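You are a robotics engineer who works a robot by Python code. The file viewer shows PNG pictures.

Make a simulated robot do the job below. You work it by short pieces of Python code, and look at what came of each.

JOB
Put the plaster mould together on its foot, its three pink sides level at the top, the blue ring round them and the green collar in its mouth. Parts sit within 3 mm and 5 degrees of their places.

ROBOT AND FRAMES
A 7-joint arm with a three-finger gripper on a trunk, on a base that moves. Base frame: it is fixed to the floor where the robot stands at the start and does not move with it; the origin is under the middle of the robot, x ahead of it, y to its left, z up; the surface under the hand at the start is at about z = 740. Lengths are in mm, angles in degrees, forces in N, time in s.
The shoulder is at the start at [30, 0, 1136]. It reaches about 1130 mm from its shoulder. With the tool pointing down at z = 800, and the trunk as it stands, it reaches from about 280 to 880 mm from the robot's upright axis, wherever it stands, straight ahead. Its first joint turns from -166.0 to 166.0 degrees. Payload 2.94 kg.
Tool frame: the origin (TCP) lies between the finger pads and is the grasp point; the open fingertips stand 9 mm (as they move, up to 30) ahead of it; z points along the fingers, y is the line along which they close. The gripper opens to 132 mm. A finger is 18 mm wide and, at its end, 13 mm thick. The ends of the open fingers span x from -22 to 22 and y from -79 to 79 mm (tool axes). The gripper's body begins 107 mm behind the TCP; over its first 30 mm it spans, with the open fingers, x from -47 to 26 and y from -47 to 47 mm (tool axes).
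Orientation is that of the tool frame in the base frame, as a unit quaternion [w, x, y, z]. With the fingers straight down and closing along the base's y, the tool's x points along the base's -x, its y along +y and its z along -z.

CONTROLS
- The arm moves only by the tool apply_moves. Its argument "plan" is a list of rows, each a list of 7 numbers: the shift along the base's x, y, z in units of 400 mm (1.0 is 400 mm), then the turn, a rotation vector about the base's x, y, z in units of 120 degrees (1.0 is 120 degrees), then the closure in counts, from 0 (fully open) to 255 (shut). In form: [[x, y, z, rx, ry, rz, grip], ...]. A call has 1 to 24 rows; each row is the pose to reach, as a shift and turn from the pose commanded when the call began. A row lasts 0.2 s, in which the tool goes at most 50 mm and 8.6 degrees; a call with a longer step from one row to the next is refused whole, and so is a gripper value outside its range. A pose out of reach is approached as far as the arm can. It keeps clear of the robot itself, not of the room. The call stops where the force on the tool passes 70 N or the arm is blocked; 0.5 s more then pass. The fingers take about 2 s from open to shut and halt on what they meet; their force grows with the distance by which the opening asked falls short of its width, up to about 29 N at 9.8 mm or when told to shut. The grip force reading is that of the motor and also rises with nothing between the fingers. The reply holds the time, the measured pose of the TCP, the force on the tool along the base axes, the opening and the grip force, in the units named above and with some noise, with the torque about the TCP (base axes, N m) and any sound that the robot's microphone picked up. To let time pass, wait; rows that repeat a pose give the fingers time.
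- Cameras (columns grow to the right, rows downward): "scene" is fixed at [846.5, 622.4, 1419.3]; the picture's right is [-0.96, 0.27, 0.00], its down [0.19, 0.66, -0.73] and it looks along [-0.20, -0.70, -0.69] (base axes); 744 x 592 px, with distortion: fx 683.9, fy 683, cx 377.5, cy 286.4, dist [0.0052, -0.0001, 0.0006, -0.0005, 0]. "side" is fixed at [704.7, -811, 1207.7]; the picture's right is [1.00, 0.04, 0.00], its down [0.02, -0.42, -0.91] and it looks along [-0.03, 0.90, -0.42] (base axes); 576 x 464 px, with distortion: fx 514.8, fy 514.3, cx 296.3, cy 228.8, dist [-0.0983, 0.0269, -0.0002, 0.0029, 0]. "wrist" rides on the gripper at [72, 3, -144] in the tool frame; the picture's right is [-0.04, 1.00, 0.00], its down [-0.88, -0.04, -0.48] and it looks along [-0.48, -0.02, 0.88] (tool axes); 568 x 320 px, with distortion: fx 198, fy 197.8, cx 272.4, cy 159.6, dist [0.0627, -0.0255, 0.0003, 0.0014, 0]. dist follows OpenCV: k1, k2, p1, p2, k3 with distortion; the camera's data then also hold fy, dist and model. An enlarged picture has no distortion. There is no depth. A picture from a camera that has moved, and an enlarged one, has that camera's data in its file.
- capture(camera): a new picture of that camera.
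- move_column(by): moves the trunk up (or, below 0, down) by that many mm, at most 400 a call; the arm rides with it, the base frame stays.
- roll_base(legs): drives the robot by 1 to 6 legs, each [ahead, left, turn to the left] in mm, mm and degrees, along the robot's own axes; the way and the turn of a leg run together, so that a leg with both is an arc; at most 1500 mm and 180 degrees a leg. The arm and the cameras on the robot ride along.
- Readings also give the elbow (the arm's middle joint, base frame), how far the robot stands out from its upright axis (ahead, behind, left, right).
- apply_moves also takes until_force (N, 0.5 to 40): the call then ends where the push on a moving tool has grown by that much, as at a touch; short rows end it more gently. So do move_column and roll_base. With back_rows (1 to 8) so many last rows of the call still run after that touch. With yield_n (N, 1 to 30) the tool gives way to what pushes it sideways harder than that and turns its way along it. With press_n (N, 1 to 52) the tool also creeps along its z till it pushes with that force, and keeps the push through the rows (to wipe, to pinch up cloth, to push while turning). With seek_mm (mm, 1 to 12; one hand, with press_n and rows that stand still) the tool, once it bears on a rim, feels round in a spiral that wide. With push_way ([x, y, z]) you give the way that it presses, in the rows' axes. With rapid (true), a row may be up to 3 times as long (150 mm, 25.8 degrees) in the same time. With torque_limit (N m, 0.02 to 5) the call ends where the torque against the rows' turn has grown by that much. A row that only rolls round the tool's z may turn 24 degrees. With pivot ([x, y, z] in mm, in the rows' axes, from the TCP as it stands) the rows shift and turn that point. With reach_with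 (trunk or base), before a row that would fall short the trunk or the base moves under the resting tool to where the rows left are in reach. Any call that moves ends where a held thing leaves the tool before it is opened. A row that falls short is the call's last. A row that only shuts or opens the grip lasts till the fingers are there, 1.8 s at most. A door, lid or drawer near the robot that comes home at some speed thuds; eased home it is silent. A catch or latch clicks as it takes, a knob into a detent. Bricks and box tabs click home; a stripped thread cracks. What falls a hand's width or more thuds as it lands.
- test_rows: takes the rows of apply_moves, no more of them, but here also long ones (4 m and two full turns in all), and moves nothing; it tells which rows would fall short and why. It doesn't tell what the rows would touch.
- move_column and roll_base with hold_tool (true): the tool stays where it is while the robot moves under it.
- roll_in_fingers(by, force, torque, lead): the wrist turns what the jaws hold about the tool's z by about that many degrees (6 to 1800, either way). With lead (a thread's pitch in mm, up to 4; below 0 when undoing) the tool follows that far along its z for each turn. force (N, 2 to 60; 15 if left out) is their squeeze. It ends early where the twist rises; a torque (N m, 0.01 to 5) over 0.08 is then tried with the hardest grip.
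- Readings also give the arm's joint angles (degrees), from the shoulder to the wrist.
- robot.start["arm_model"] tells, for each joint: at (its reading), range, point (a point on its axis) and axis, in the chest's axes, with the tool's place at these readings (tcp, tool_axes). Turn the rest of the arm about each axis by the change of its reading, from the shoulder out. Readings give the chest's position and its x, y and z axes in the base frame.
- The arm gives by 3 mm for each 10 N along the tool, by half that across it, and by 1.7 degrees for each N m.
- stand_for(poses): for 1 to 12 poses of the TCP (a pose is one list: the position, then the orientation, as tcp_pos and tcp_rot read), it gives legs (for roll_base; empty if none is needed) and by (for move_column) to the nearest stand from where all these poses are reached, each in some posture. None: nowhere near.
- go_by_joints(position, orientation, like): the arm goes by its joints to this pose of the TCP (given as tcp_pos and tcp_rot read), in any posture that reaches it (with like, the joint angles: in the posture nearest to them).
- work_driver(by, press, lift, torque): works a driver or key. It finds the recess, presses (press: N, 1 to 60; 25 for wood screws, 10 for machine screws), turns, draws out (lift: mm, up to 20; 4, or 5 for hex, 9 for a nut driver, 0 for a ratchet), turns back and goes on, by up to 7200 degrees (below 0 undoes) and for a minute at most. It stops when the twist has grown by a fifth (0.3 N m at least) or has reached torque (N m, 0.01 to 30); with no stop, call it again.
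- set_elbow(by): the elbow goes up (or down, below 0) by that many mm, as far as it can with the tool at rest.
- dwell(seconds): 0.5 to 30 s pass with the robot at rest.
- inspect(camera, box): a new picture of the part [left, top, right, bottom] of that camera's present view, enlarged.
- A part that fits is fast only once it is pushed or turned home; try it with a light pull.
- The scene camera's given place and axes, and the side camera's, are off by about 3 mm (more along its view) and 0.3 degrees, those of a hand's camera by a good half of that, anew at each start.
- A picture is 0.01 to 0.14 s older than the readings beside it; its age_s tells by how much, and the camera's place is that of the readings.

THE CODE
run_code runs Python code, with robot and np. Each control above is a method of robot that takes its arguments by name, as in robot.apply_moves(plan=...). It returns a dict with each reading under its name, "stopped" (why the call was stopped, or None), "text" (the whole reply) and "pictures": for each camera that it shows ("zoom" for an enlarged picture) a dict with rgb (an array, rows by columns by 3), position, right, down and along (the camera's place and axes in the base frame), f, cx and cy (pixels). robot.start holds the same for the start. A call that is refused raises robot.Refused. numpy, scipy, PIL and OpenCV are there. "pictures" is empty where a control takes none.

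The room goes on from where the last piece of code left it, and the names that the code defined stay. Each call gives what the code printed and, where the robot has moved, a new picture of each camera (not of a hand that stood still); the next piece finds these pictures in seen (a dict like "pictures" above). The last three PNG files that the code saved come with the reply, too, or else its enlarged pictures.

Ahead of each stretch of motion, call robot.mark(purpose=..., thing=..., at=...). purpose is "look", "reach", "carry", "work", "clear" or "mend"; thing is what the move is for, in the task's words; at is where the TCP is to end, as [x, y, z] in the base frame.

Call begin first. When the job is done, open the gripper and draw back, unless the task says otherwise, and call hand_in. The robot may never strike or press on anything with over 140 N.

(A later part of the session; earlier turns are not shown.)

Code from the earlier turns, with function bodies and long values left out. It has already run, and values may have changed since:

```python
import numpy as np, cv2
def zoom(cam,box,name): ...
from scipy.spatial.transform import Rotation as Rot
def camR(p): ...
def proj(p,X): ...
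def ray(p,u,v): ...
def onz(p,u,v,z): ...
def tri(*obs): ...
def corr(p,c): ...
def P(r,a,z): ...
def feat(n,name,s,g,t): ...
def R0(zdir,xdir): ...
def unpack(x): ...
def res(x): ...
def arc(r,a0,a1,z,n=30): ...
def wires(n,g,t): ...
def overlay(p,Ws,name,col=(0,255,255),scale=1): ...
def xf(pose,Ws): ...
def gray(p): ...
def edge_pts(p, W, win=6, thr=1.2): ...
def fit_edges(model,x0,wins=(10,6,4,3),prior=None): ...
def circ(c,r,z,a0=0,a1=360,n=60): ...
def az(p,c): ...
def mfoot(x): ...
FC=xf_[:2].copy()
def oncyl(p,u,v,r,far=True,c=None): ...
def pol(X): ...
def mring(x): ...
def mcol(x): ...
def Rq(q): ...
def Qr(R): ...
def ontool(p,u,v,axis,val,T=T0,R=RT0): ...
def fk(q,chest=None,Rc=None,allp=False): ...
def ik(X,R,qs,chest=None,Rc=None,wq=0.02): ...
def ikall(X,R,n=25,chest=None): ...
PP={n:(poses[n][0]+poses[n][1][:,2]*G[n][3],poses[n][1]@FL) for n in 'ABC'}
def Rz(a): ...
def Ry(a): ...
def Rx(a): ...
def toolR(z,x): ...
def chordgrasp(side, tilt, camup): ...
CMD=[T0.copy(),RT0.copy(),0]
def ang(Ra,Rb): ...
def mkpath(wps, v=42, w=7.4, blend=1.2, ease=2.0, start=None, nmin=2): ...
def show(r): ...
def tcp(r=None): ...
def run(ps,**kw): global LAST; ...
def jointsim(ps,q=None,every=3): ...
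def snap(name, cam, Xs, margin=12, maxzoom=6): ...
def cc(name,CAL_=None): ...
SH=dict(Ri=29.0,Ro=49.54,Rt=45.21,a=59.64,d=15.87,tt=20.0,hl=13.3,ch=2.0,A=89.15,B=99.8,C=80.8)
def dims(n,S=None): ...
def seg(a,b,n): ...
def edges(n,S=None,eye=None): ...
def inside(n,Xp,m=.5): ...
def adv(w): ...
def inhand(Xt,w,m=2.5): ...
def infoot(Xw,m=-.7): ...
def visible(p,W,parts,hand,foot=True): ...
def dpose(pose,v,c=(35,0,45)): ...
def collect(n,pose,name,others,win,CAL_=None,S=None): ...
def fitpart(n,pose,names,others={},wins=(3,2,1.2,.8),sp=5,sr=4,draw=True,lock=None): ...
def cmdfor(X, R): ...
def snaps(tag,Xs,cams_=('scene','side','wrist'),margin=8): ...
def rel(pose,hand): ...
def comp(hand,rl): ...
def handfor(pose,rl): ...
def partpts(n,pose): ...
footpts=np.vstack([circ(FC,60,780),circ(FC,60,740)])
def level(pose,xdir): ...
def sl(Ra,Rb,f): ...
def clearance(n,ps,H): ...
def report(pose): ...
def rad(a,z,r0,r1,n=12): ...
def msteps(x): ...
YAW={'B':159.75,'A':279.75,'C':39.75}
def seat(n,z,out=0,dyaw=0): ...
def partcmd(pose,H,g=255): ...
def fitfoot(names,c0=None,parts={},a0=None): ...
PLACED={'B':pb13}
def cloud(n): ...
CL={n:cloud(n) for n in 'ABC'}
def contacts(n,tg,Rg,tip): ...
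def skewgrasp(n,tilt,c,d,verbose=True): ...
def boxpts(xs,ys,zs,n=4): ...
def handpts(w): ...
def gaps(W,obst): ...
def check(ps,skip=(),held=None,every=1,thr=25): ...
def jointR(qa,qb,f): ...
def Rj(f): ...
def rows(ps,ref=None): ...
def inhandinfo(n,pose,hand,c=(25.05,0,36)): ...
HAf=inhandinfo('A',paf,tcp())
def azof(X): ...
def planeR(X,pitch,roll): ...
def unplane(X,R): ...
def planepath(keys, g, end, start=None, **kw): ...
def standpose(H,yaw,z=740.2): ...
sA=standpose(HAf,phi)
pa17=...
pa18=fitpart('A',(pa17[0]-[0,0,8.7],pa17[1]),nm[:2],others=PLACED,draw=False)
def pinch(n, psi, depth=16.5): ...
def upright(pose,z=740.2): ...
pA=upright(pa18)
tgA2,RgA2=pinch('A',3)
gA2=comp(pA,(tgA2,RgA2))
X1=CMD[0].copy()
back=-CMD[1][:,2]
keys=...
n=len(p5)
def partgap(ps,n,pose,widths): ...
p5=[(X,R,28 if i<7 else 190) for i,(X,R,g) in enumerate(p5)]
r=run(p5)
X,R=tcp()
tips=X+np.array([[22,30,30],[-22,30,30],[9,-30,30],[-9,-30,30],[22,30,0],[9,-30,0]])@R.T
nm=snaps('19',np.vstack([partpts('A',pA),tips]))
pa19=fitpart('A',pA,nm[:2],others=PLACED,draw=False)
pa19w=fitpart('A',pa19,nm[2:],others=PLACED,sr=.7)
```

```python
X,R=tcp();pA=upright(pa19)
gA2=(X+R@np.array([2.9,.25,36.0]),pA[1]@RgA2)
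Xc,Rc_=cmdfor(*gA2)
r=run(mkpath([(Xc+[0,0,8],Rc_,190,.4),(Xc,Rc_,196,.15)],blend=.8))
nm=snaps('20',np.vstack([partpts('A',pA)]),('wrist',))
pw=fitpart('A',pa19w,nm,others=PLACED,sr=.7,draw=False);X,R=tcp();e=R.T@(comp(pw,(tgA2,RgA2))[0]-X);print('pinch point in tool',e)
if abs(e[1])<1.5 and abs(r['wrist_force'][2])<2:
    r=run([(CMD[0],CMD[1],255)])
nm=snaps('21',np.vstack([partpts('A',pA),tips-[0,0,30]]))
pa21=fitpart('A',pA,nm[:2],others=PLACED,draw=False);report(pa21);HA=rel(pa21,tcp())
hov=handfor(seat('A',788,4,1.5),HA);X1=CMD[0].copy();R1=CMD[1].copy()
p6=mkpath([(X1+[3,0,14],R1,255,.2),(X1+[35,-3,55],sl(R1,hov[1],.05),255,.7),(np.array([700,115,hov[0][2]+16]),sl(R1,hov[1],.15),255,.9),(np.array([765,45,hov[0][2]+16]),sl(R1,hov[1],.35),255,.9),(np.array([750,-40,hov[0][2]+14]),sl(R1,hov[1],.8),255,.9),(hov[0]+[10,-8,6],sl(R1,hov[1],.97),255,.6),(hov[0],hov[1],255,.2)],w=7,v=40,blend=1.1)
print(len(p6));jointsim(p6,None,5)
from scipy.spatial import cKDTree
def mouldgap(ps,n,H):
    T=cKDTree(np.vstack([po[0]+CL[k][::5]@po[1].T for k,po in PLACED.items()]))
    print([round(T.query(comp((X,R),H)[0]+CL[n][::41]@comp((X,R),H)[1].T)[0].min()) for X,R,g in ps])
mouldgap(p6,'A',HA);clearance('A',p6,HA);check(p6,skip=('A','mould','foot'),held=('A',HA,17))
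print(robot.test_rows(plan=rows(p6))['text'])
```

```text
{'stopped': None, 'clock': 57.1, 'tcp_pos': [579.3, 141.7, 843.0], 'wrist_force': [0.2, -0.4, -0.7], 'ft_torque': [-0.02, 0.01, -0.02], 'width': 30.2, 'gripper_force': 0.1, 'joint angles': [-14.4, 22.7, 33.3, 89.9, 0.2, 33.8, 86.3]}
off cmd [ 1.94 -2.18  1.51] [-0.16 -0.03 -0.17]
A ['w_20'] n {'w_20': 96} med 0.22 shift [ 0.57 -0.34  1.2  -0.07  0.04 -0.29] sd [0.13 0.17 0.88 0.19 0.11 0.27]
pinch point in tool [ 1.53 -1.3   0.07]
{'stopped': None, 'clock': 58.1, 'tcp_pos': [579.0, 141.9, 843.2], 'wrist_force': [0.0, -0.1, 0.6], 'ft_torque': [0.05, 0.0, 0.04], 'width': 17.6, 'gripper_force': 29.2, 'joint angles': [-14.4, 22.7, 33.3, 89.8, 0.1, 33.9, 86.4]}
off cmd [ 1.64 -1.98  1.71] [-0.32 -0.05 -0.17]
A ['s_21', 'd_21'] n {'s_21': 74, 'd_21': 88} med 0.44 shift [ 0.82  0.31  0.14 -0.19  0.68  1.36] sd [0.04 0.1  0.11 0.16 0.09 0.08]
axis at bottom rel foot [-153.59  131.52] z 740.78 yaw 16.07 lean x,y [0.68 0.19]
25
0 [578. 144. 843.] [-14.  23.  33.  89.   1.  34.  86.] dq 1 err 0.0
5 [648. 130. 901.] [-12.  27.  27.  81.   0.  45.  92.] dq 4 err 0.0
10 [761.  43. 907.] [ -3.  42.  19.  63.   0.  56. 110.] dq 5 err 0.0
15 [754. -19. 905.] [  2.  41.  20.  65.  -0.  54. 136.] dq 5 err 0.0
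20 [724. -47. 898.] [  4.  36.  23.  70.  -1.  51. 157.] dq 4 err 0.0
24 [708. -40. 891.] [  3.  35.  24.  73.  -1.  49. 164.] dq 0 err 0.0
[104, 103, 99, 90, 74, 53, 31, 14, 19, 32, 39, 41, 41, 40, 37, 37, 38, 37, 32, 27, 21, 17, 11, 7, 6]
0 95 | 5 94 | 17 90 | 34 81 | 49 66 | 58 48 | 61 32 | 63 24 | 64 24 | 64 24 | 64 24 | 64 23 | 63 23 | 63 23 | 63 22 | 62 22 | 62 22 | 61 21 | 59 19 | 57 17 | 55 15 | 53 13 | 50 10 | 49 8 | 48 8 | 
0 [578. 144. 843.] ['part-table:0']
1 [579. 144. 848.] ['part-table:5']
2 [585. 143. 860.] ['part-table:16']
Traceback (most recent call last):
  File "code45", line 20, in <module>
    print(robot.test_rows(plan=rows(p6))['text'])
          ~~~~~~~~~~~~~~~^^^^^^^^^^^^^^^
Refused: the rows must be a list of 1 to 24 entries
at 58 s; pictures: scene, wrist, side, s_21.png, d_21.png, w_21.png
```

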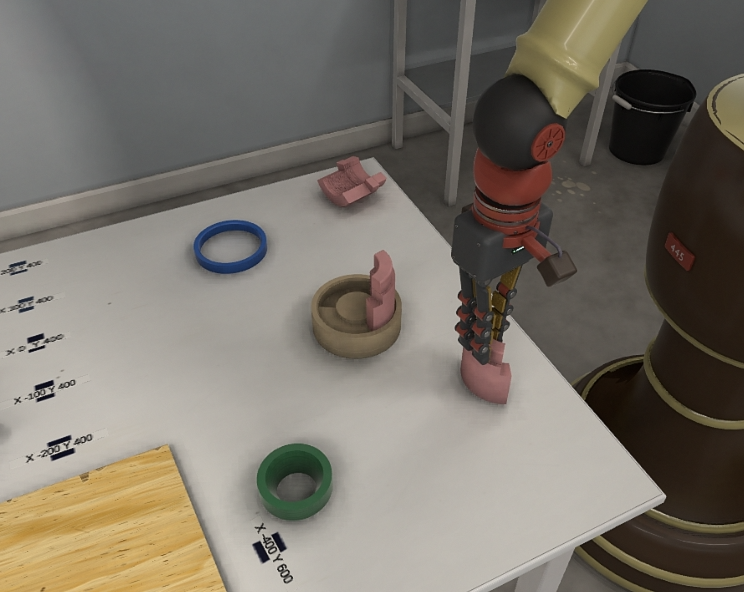

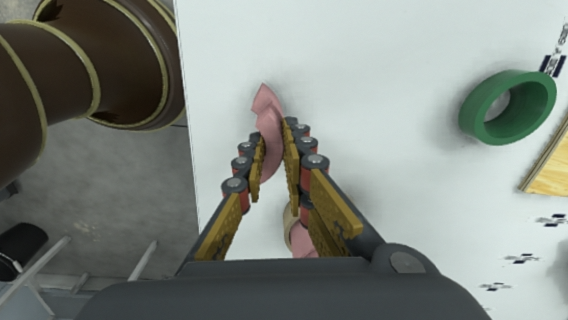

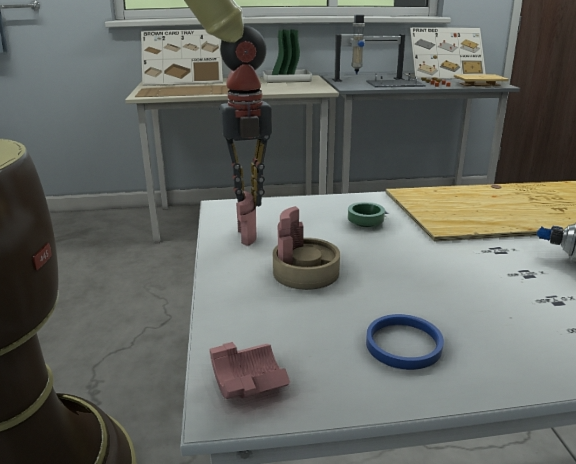

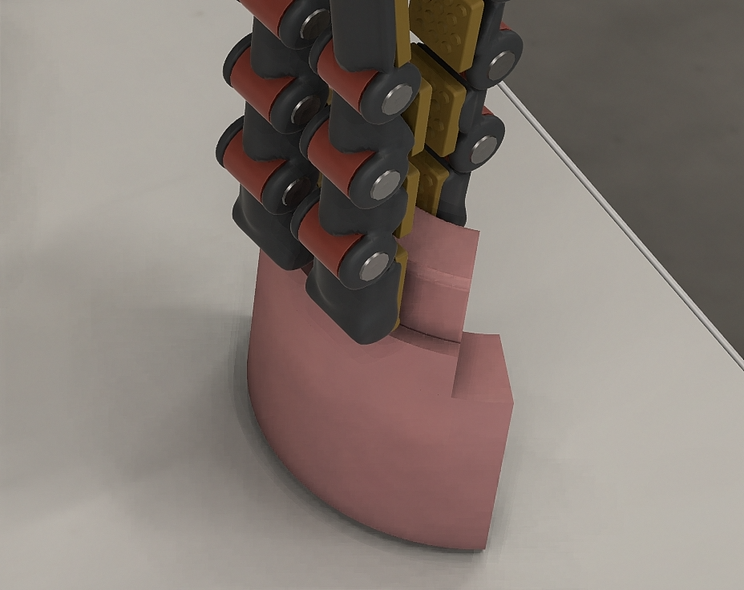

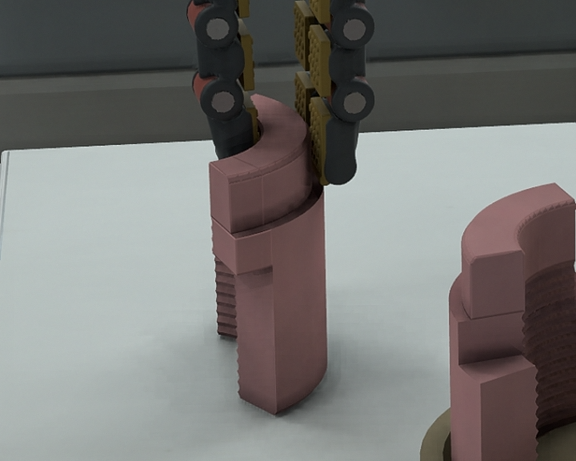

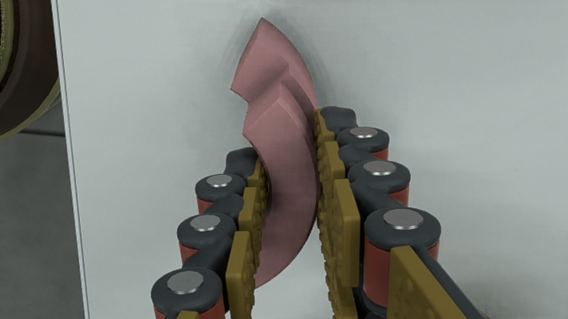

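```python
hov=handfor(seat('A',788,5,1.5),HA)
p6=mkpath([(X1+[3,0,14],R1,255,.2),(X1+[35,0,55],sl(R1,hov[1],.05),255,.75),(np.array([705,130,hov[0][2]+16]),sl(R1,hov[1],.17),255,1),(np.array([765,45,hov[0][2]+16]),sl(R1,hov[1],.38),255,1),(np.array([750,-40,hov[0][2]+14]),sl(R1,hov[1],.8),255,1),(hov[0]+[10,-8,6],sl(R1,hov[1],.97),255,.6),(hov[0],hov[1],255,.22)],w=7,v=40,blend=1.1)
print(len(p6));mouldgap(p6,'A',HA);check(p6,skip=('A','mould','foot'),held=('A',HA,17))
tr=robot.test_rows(plan=rows(p6))['text'];print(tr)
if 'every row' in tr:
    robot.mark(purpose='carry',thing='middle-length pink side',at=[float(a) for a in handfor(seat('A',762),HA)[0]])
    r=run(p6)
    nm=snaps('22',np.vstack([partpts('A',comp(tcp(),HA)),footpts,partpts('B',PLACED['B'])]))
    pa22=fitpart('A',comp(tcp(),HA),nm[:2],others=PLACED,wins=(4,3,2,1.2,.8));report(pa22);HA=rel(pa22,tcp())
    PLACED['B']=fitpart('B',PLACED['B'],nm[:2],others={'A':pa22},draw=False);report(PLACED['B'])
```

```text
23
[104, 103, 99, 90, 73, 53, 35, 23, 27, 36, 40, 40, 38, 36, 37, 37, 34, 28, 23, 18, 12, 8, 6]
0 [578. 144. 843.] ['part-table:0']
1 [579. 144. 848.] ['part-table:5']
2 [585. 144. 860.] ['part-table:17']
every row is in reach
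{'stopped': None, 'clock': 63.2, 'tcp_pos': [706.6, -44.1, 891.4], 'wrist_force': [0.2, 0.2, -1.8], 'ft_torque': [-0.01, -0.02, -0.02], 'width': 17.6, 'gripper_force': 28.9, 'joint angles': [3.4, 33.2, 25.0, 73.2, -1.3, 48.2, 164.6]}
off cmd [-1.16 -2.64  0.53] [-0.4  -0.07 -0.3 ]
A ['s_22', 'd_22'] n {'s_22': 80, 'd_22': 78} med 0.36 shift [ 2.81 -0.45  0.48 -0.15  0.26 -0.47] sd [0.07 0.1  0.08 0.15 0.09 0.17]
axis at bottom rel foot [ 2.88 -8.76] z 788.7 yaw 280.48 lean x,y [0.2  0.55]
B ['s_22', 'd_22'] n {'s_22': 97, 'd_22': 53} med 0.31 shift [-0.37 -0.21 -0.38  0.14 -0.34  0.02] sd [0.08 0.27 0.12 0.24 0.12 0.11]
axis at bottom rel foot [-0.98  0.37] z 752.02 yaw 159.7 lean x,y [-0.06 -0.06]
at 63 s; pictures: scene, wrist, side, w_22.png, f_s.png, f_d.png
```

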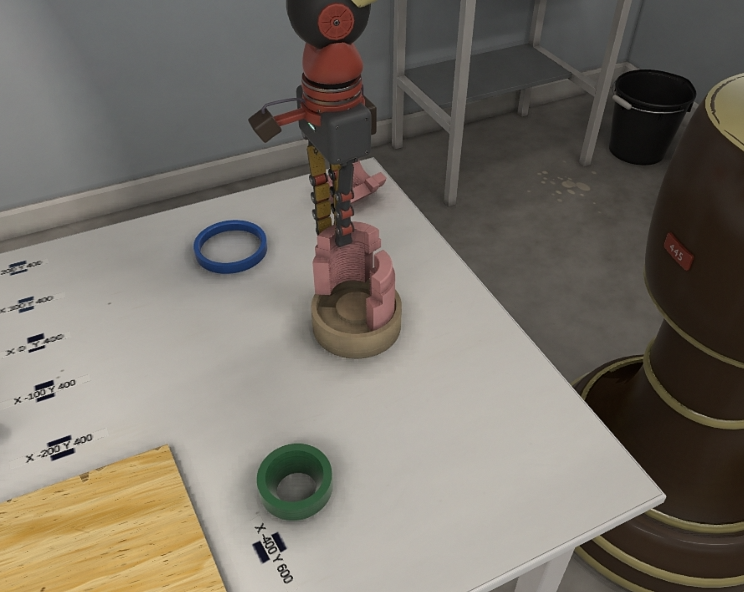

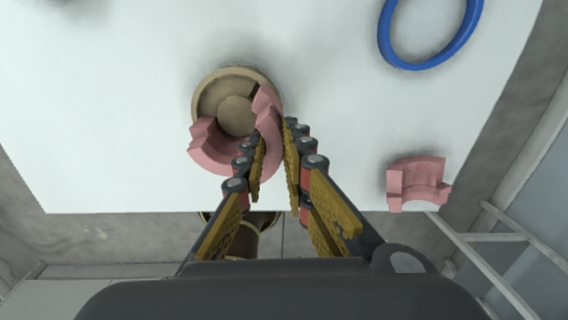

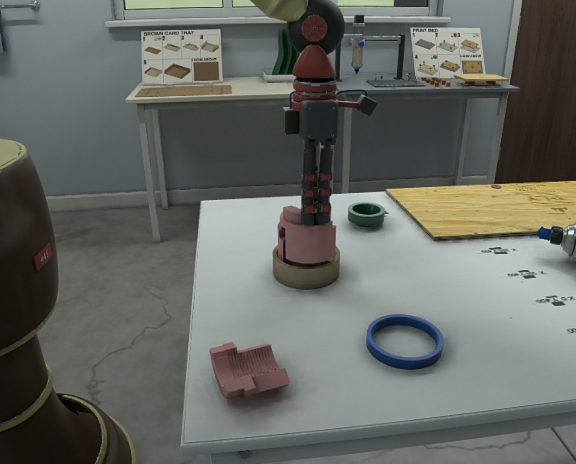

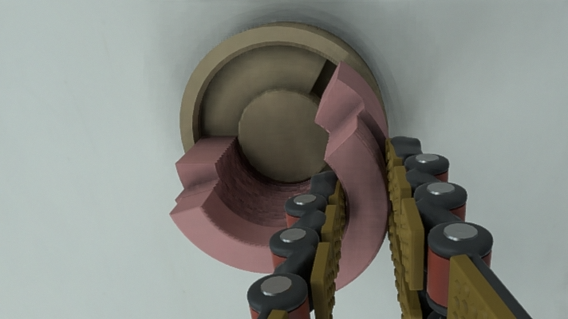

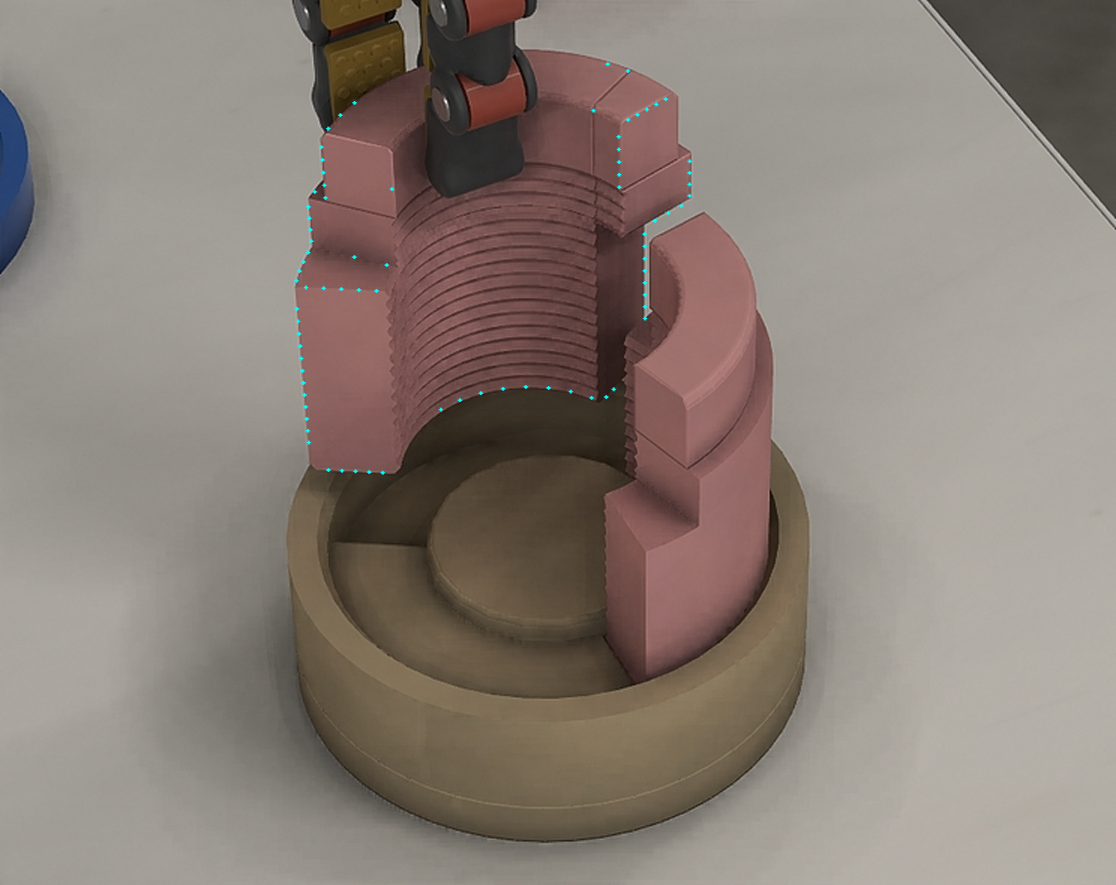

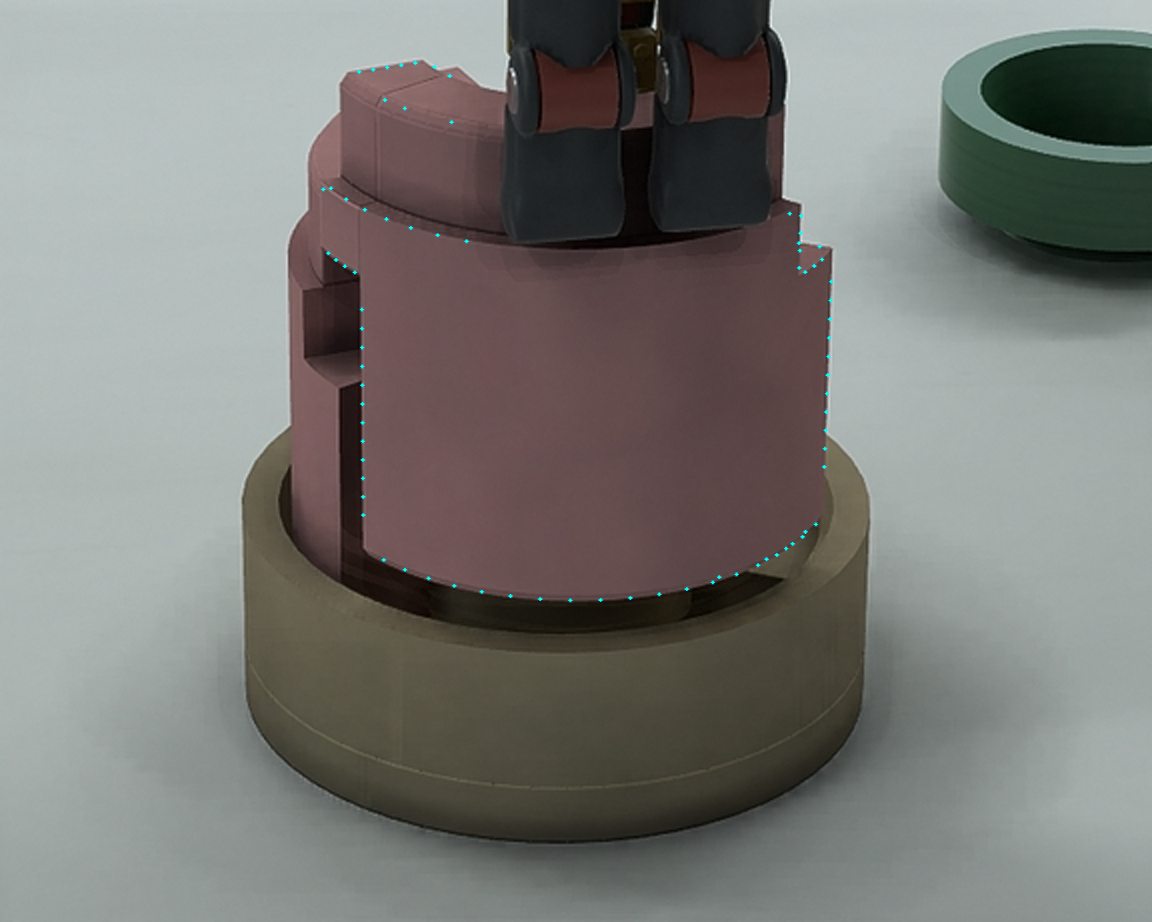

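```python
ps=[partcmd(seat('A',z,o,dy),HA) for z,o,dy in((787,4,.3),(784.5,1.2,0),(782,.8,-.2),(778.5,.8,-.3),(775.5,.8,-.4))]
r=run(ps,until_force=4)
nm=snaps('23',np.vstack([partpts('A',comp(tcp(),HA)),footpts,partpts('B',PLACED['B'])]))
pa23=fitpart('A',comp(tcp(),HA),nm[:2],others=PLACED,draw=False);report(pa23);HA=rel(pa23,tcp())
PLACED['B']=fitpart('B',PLACED['B'],nm[:2],others={'A':pa23},draw=False);report(PLACED['B'])
def jointgaps(n,pose):
    # gap (mm) of the side's two end faces, at the bottom, to its sector's bounds
    Ri,Ro,Rt,a,ap,am,z1,z2,L,ch=dims(n)
    for s in(-1,1):
        b=np.radians(YAW[n]+s*60);nrm=-s*np.array([-np.sin(b),np.cos(b),0])
        print('  ',n,'cw' if s<0 else 'ccw',[round(float((pose[0]+pose[1]@P(r_,s*a,0)-np.r_[FC,0])@nrm),2) for r_ in(31,47.5)],end='')
    print()
jointgaps('A',pa23);jointgaps('B',PLACED['B'])
```

```text
{'stopped': None, 'clock': 64.7, 'tcp_pos': [704.1, -35.0, 877.8], 'wrist_force': [0.1, -0.6, -0.9], 'ft_torque': [-0.07, 0.0, 0.03], 'width': 17.6, 'gripper_force': 28.8, 'joint angles': [2.9, 33.5, 25.8, 73.6, -0.8, 46.6, 165.8]}
off cmd [ 0.12 -0.42  0.44] [-0.49  0.19 -0.09]
A ['s_23', 'd_23'] n {'s_23': 71, 'd_23': 58} med 0.53 shift [-0.38 -0.94 -0.24 -0.05 -0.19  0.23] sd [0.1  0.17 0.12 0.27 0.12 0.26]
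axis at bottom rel foot [0.48 0.25] z 775.09 yaw 279.79 lean x,y [0.05 0.14]
B ['s_23', 'd_23'] n {'s_23': 99, 'd_23': 60} med 0.34 shift [ 0.07  0.39  0.03  0.16 -0.1  -0.09] sd [0.07 0.22 0.1  0.23 0.11 0.1 ]
axis at bottom rel foot [-0.84  0.84] z 752.08 yaw 159.61 lean x,y [-0.17 -0.22]
   A cw [0.34, 0.45]   A ccw [-0.23, -0.13]
   B cw [0.81, 0.87]   B ccw [1.45, 1.59]
at 65 s; pictures: scene, wrist, side, s_23.png, d_23.png, w_23.png
```

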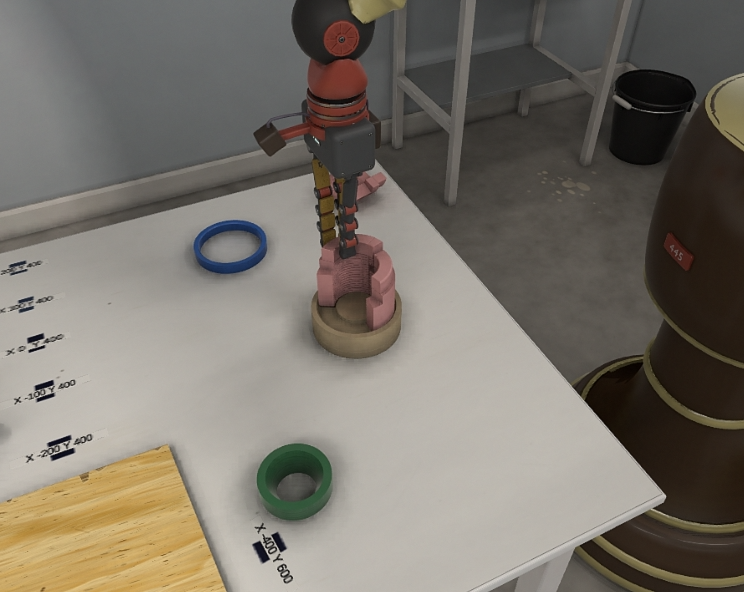

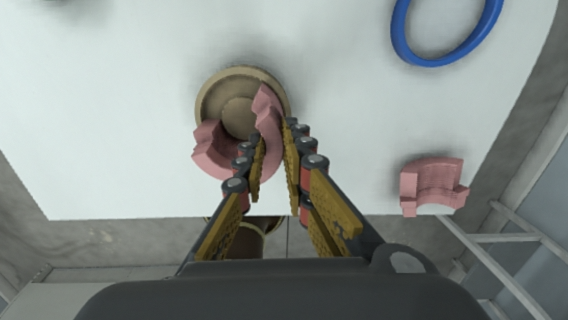

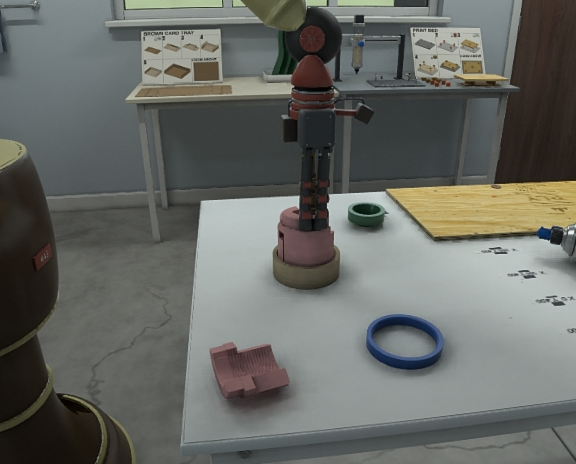

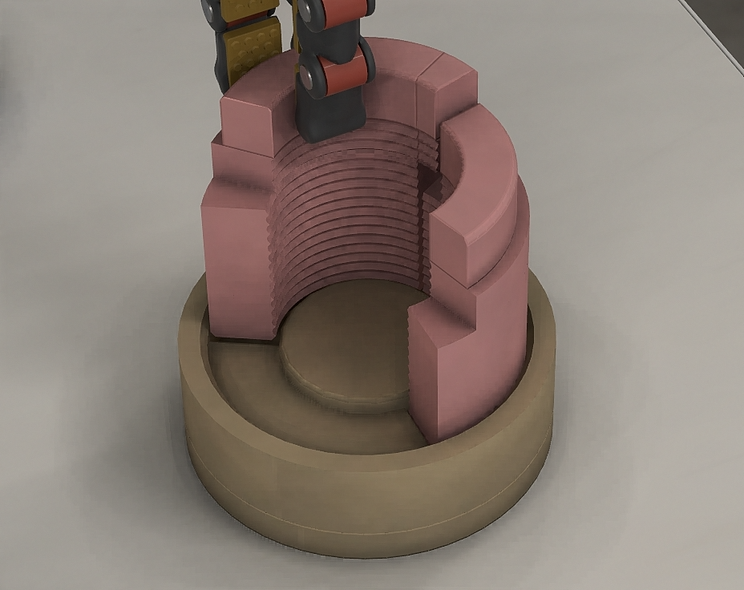

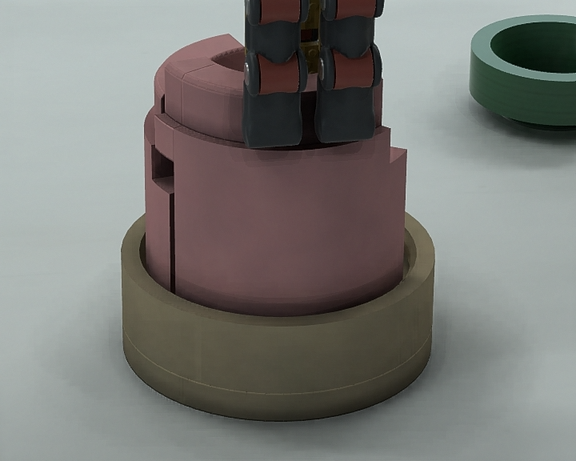

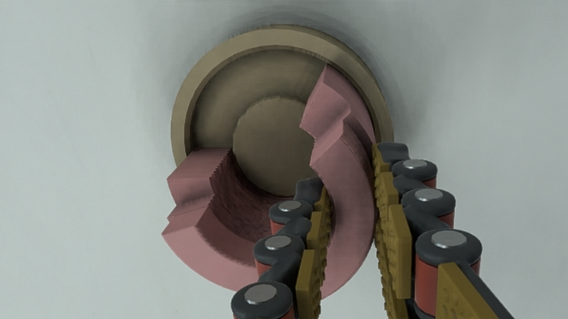

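```python
ps=[partcmd(seat('A',z,o,dy),HA) for z,o,dy in((774.6,.9,-1.3),(773.4,.9,-1.3),(771.5,.9,-1.3),(768.5,.9,-1.1),(765.5,.7,-.7),(763.5,.6,-.6),(762,.6,-.6),(761,.6,-.6),(760,.6,-.6),(759,.6,-.6))]
r=run(ps,until_force=4)
nm=snaps('24',np.vstack([partpts('A',comp(tcp(),HA)),footpts,partpts('B',PLACED['B'])]))
pa24=fitpart('A',comp(tcp(),HA),nm[:2],others=PLACED,draw=False);report(pa24);HA=rel(pa24,tcp())
PLACED['B']=fitpart('B',PLACED['B'],nm[:2],others={'A':pa24},draw=False);report(PLACED['B'])
jointgaps('A',pa24);jointgaps('B',PLACED['B']);print('foot',fitfoot(nm[:2],parts={'A':pa24,**PLACED}),FC)
```

```text
clock: 67.4
tcp_pos: [702.3, -37.2, 864.9]
tcp_rot: [0.004, 0.995, 0.097, 0.001]
wrist_force: [-0.1, 0.4, -0.3]
ft_torque: [0.02, -0.05, 0.03]
width: 17.6
gripper_force: 29.3
joint angles: [3.1, 34.4, 26.2, 73.4, -0.6, 45.6, 166.2]
elbow: [369.0, -16.2, 1393.3]
joints allow a turn about the tool's z of: [0.0, -330.0]
trunk travel left (down, up): [-201.0, 339.0]
robot x, y, heading: [1.0, -0.9, -0.0]
stands out: [798.0, 270.0, 275.0, 270.0]
chest position: [6.8, 1.0, 1135.9]
chest axes: [[1.0, 0.0, -0.006], [0.0, 1.0, -0.0006], [0.006, 0.0006, 1.0]]
stopped in row 10: the force on the tool changed by as much as was asked; the commanded pose now lies on the row's line, as far along as the tool got
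A ['s_24', 'd_24'] n {'s_24': 63, 'd_24': 53} med 0.55 shift [ 0.92 -0.79  0.75 -2.23  0.26  1.08] sd [0.1  0.17 0.13 0.3  0.12 0.27]
axis at bottom rel foot [-0.58 -4.33] z 761.72 yaw 280.08 lean x,y [0.19 2.24]
B ['s_24', 'd_24'] n {'s_24': 98, 'd_24': 65} med 0.41 shift [-0.   -0.14  0.21 -0.32  0.13  0.16] sd [0.08 0.24 0.11 0.25 0.12 0.12]
axis at bottom rel foot [-0.91  0.54] z 752.28 yaw 159.78 lean x,y [-0.04  0.1 ]
   A cw [3.31, 3.5]   A ccw [4.28, 4.28]
   B cw [1.01, 1.13]   B ccw [1.18, 1.27]
n 301 med 0.24
foot [697.58  -2.14] [697.74  -2.01]
at 67 s; pictures: scene, wrist, side, s_24.png, d_24.png, w_24.png
```

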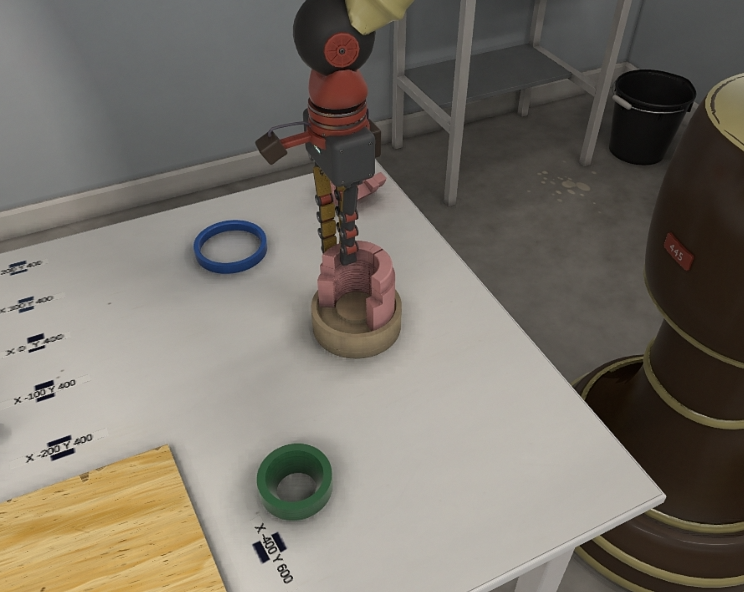

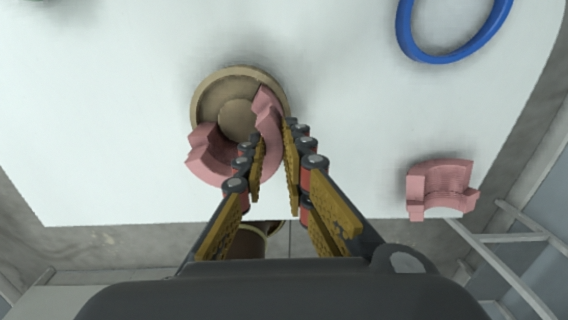

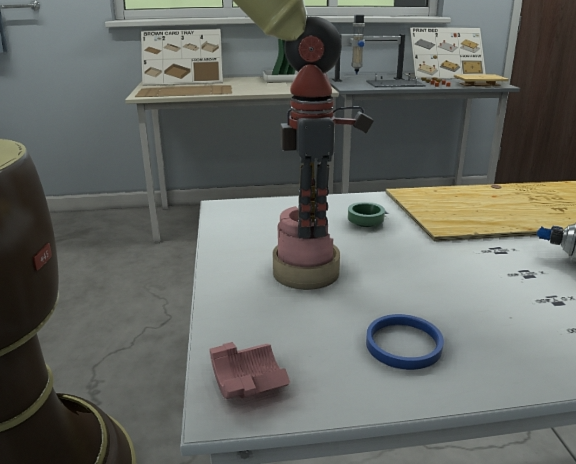

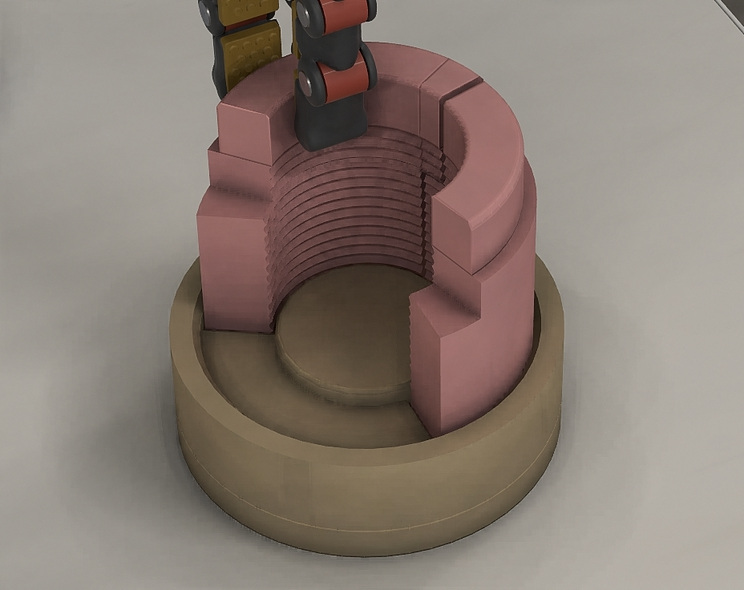

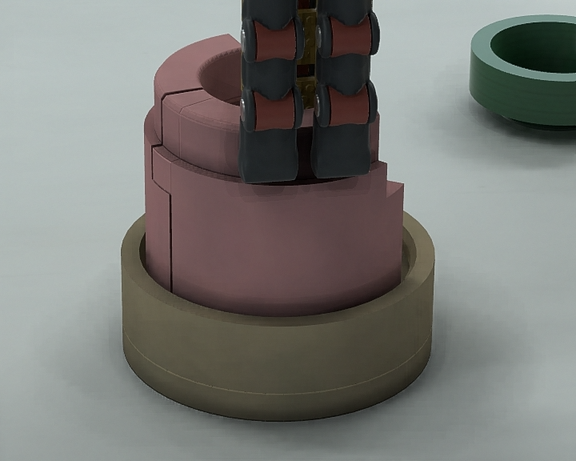

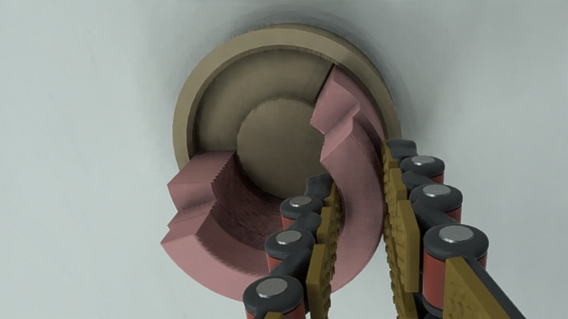

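```python
pc=level(PP['C'],-1);pc=(pc[0]+[0,1.6,0],pc[1])
RgC=chordgrasp(-1,2,-1);tgC=np.array([25.05,0,22.0])-RgC[:,2]*(26.2-12.3)
gC=comp(pc,(tgC,RgC));print(gC[0],ikall(*gC))
X1=CMD[0].copy();R1=CMD[1].copy();pre=gC[0]+[0,0,55]
p7=mkpath([(X1+[0,0,34],R1,192,.45),(X1+[-14,-55,48],sl(R1,gC[1],.25),192,.9),(pre+[3,15,35],sl(R1,gC[1],.95),60,.9),(pre,gC[1],60,.45)],start=(X1,R1,192))
p7=[(X,R,192 if i<3 else 60) for i,(X,R,g) in enumerate(p7)]
print(len(p7),[p[0].round(0).tolist() for p in p7]);check(p7,skip=('A',))
tr=robot.test_rows(plan=rows(p7))['text'];print(tr)
if 'every row' in tr:
    robot.mark(purpose='clear',thing='middle-length pink side',at=[float(a) for a in X1+[0,0,40]])
    r=run([(CMD[0],CMD[1],196)])
    robot.mark(purpose='reach',thing='shortest pink side',at=[float(a) for a in gC[0]])
    r=run(p7)
    nm=snaps('25',np.vstack([partpts('A',seat('A',762)),footpts,partpts('B',PLACED['B'])]),('scene','side'))
    PLACED['A']=fitpart('A',seat('A',762,.6,-.5),nm,others={'B':PLACED['B']},sr=1);report(PLACED['A'])
    PLACED['B']=fitpart('B',PLACED['B'],nm,others={'A':PLACED['A']},draw=False);report(PLACED['B'])
    jointgaps('A',PLACED['A']);jointgaps('B',PLACED['B'])
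    nm=snaps('26',partpts('C',pc),('wrist',),margin=20)
    pcw=fitpart('C',pc,nm,sr=1.5);X,R=tcp();print('grasp point in tool',R.T@(comp(pcw,(tgC,RgC))[0]-X))
```

```text
[ 646.29 -288.64  778.33] [array([ 26.,  43.,  28.,  69.,   2.,  39., 127.])]
13 [[702.0, -37.0, 869.0], [702.0, -37.0, 880.0], [700.0, -47.0, 895.0], [694.0, -71.0, 906.0], [685.0, -106.0, 907.0], [678.0, -142.0, 901.0], [670.0, -177.0, 892.0], [663.0, -212.0, 883.0], [655.0, -247.0, 874.0], [650.0, -270.0, 862.0], [647.0, -283.0, 847.0], [647.0, -287.0, 837.0], [646.0, -289.0, 833.0]]
0 [702. -37. 869.] ['fing-mould:0']
1 [702. -37. 880.] ['fing-mould:0']
2 [700. -47. 895.] ['fing-mould:14']
every row is in reach
{'stopped': None, 'clock': 68.1, 'tcp_pos': [702.1, -37.5, 865.2], 'wrist_force': [-0.4, -0.1, 0.0], 'ft_torque': [0.0, -0.01, -0.02], 'width': 30.6, 'gripper_force': 0.0, 'joint angles': [3.1, 34.4, 26.2, 73.4, -0.6, 45.7, 166.2]}
off cmd [-0.2 -0.3  0.3] [-0.01  0.11 -0.  ]
{'stopped': None, 'clock': 71.7, 'tcp_pos': [647.4, -288.9, 832.4], 'wrist_force': [-0.5, -0.2, 0.2], 'ft_torque': [-0.01, 0.0, 0.03], 'width': 100.9, 'gripper_force': 0.2, 'joint angles': [26.0, 37.0, 27.4, 71.9, 2.8, 42.3, 127.2]}
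off cmd [ 1.11 -0.26 -0.93] [ 0.14  0.03 -0.15]
A ['s_25', 'd_25'] n {'s_25': 82, 'd_25': 57} med 0.49 shift [-0.11 -1.42  0.66 -1.48 -0.07  0.58] sd [0.13 0.24 0.07 0.37 0.16 0.35]
axis at bottom rel foot [-0.3  -3.25] z 761.77 yaw 279.83 lean x,y [-0.08  1.48]
B ['s_25', 'd_25'] n {'s_25': 99, 'd_25': 27} med 0.34 shift [ 0.01 -0.02  0.06 -0.07  0.02 -0.01] sd [0.1  0.21 0.12 0.3  0.14 0.12]
axis at bottom rel foot [-0.91  0.46] z 752.35 yaw 159.77 lean x,y [-0.02  0.17]
   A cw [2.54, 2.67]   A ccw [3.3, 3.38]
   B cw [1.03, 1.13]   B ccw [1.12, 1.22]
C ['w_26'] n {'w_26': 117} med 0.39 shift [-1.9  -0.71 -0.52  0.25 -0.29 -0.28] sd [0.18 0.13 0.31 0.52 0.4  0.23]
grasp point in tool [-5.   -0.57 54.31]
at 72 s; pictures: scene, wrist, side, f_d.png, w_26.png, f_w.png
```

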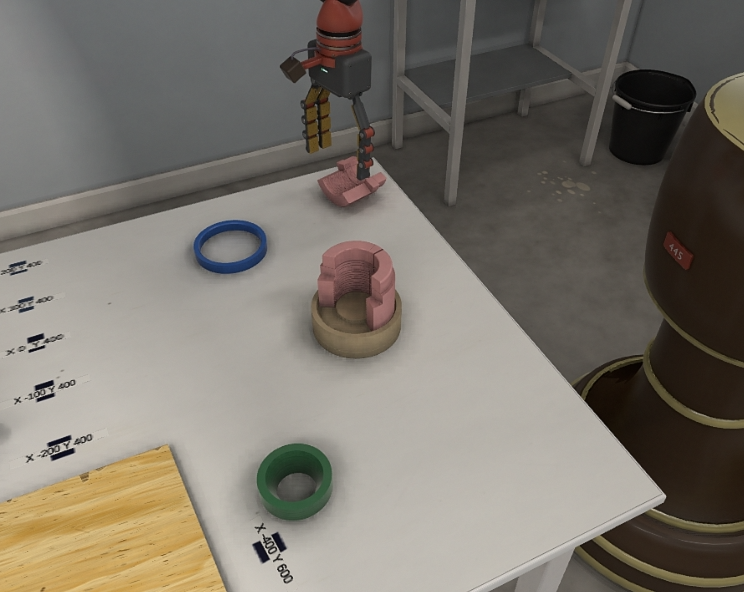

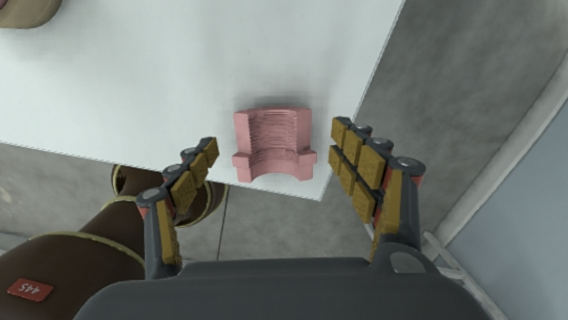

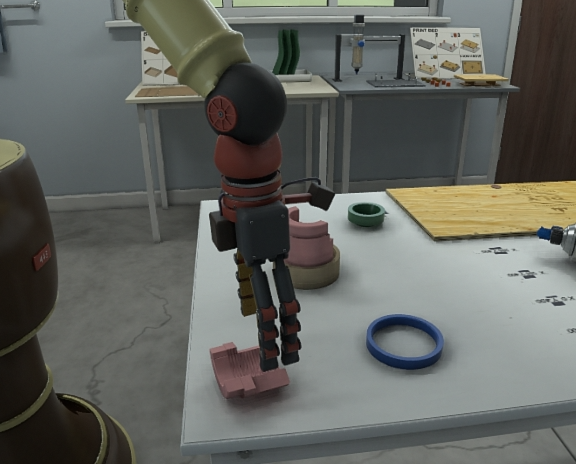

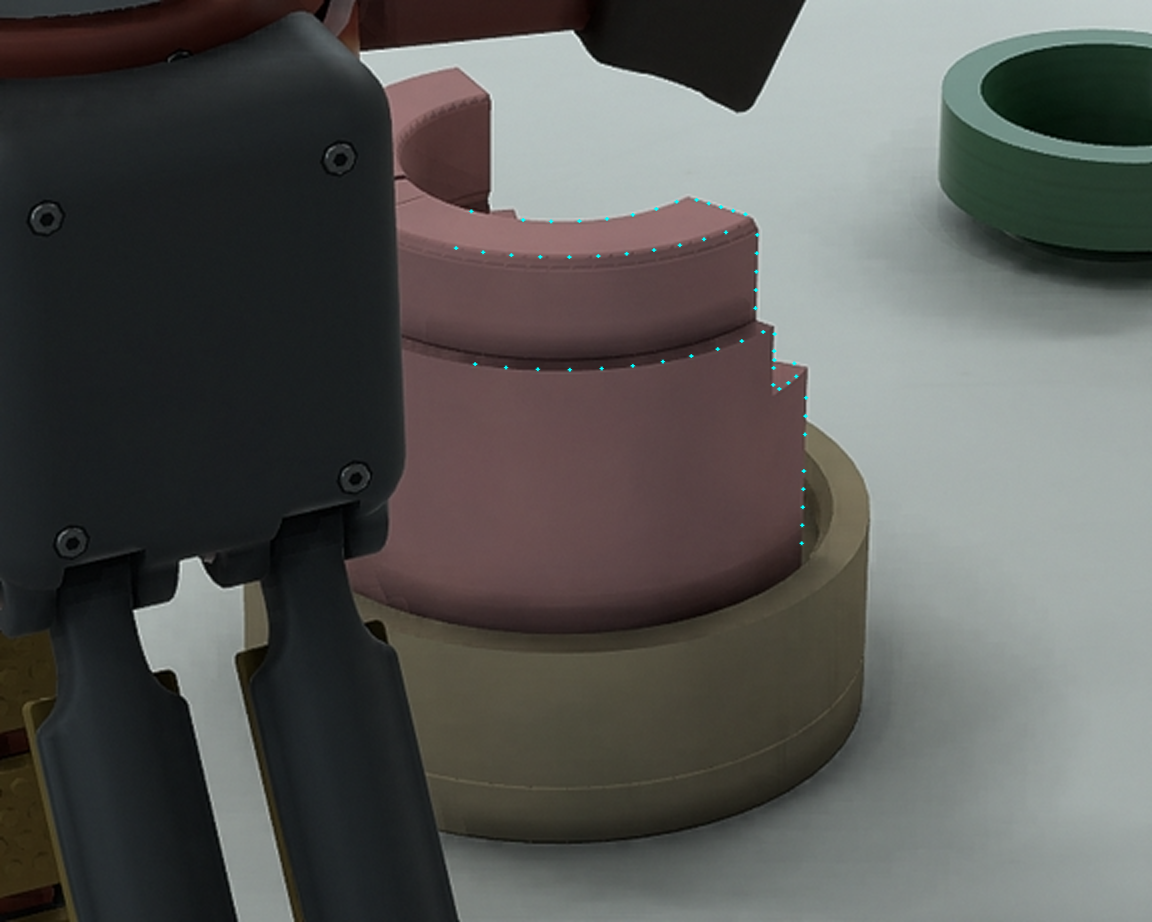

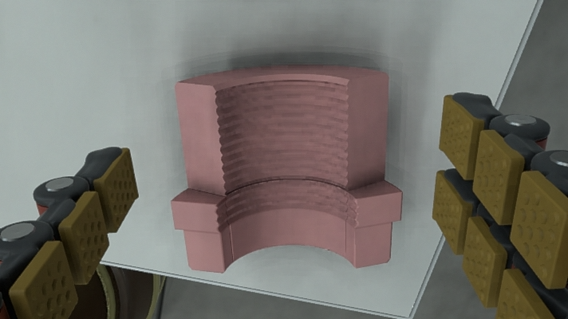

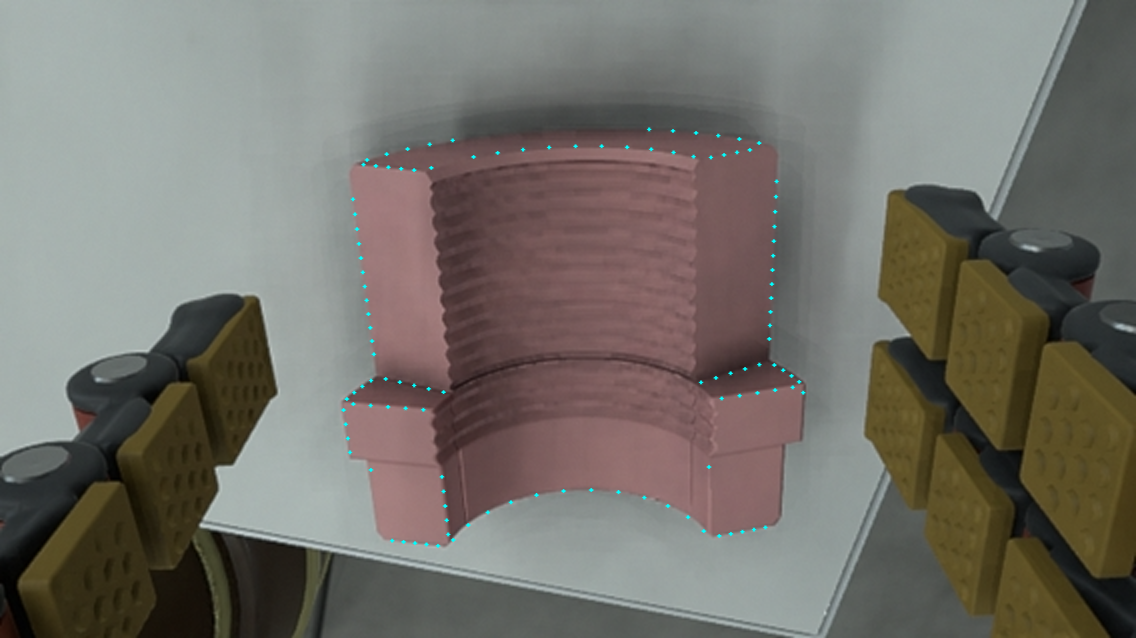

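```python
c_=np.array([25,0,30.]);pcl=level(pcw,-1);pcw2=(pcw[0]+pcw[1]@c_-pcl[1]@c_,pcl[1])
gC=comp(pcw2,(tgC,RgC));print(gC[0])
Xc,Rc_=cmdfor(*gC)
r=run(mkpath([(Xc-gC[1][:,2]*10,Rc_,58,.5),(Xc,Rc_,58,.15)],blend=.8))
X,R=tcp();tips=X+np.array([[22,60,30],[-22,60,30],[9,-60,30],[-9,-60,30],[22,60,-10],[9,-60,-10]])@R.T
nm=snaps('27',np.vstack([partpts('C',pc),tips]))
pcw3=fitpart('C',pcw2,nm[2:],sr=1.5);print('grasp point in tool',R.T@(comp(pcw3,(tgC,RgC))[0]-X),np.degrees(Rot.from_matrix(R.T@pcw3[1]@RgC).as_rotvec()))
pcf=fitpart('C',PP['C'],nm[:2],draw=False);print('grasp point in tool',R.T@(comp(pcf,(tgC,RgC))[0]-X))
pad=np.array([[x,s*50.7,z] for x,s in((22,1),(4,1),(-4,1),(-22,1),(9,-1),(-9,-1)) for z in(22.3,)])
Ws=[X+np.array([[a,s*50.7,22.3],[b,s*50.7,22.3],[b,s*50.7,-3],[a,s*50.7,-3],[a,s*50.7,22.3]])@R.T for a,b,s in((22,4,1),(-4,-22,1),(9,-9,-1))]
overlay(cc('w_27'),Ws,'o1',scale=2);overlay(cc('s_27'),Ws,'o2',scale=1.5)
```

```text
[ 644.38 -289.5   777.9 ]
{'stopped': None, 'clock': 73.4, 'tcp_pos': [643.3, -288.8, 777.7], 'wrist_force': [-0.4, 0.7, 0.5], 'ft_torque': [0.0, -0.02, 0.01], 'width': 100.9, 'gripper_force': 0.0, 'joint angles': [26.0, 41.2, 29.0, 70.3, 3.0, 38.2, 126.8]}
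off cmd [ 0.03  0.44 -1.13] [ 0.39  0.09 -0.02]
C ['w_27'] n {'w_27': 92} med 0.45 shift [-0.79 -1.62 -0.18 -0.33 -0.71  0.27] sd [0.14 0.12 0.24 0.55 0.33 0.23]
grasp point in tool [-0.91  1.87 -0.26] [-0.84  0.46 -0.17]
C ['s_27', 'd_27'] n {'s_27': 88, 'd_27': 85} med 0.59 shift [-0.43  0.01  0.04  0.1  -0.4   0.06] sd [0.06 0.1  0.06 0.09 0.15 0.09]
grasp point in tool [ 1.53  2.31 -0.89]
at 73 s; pictures: scene, wrist, side, f_w.png, o1.png, o2.png
```

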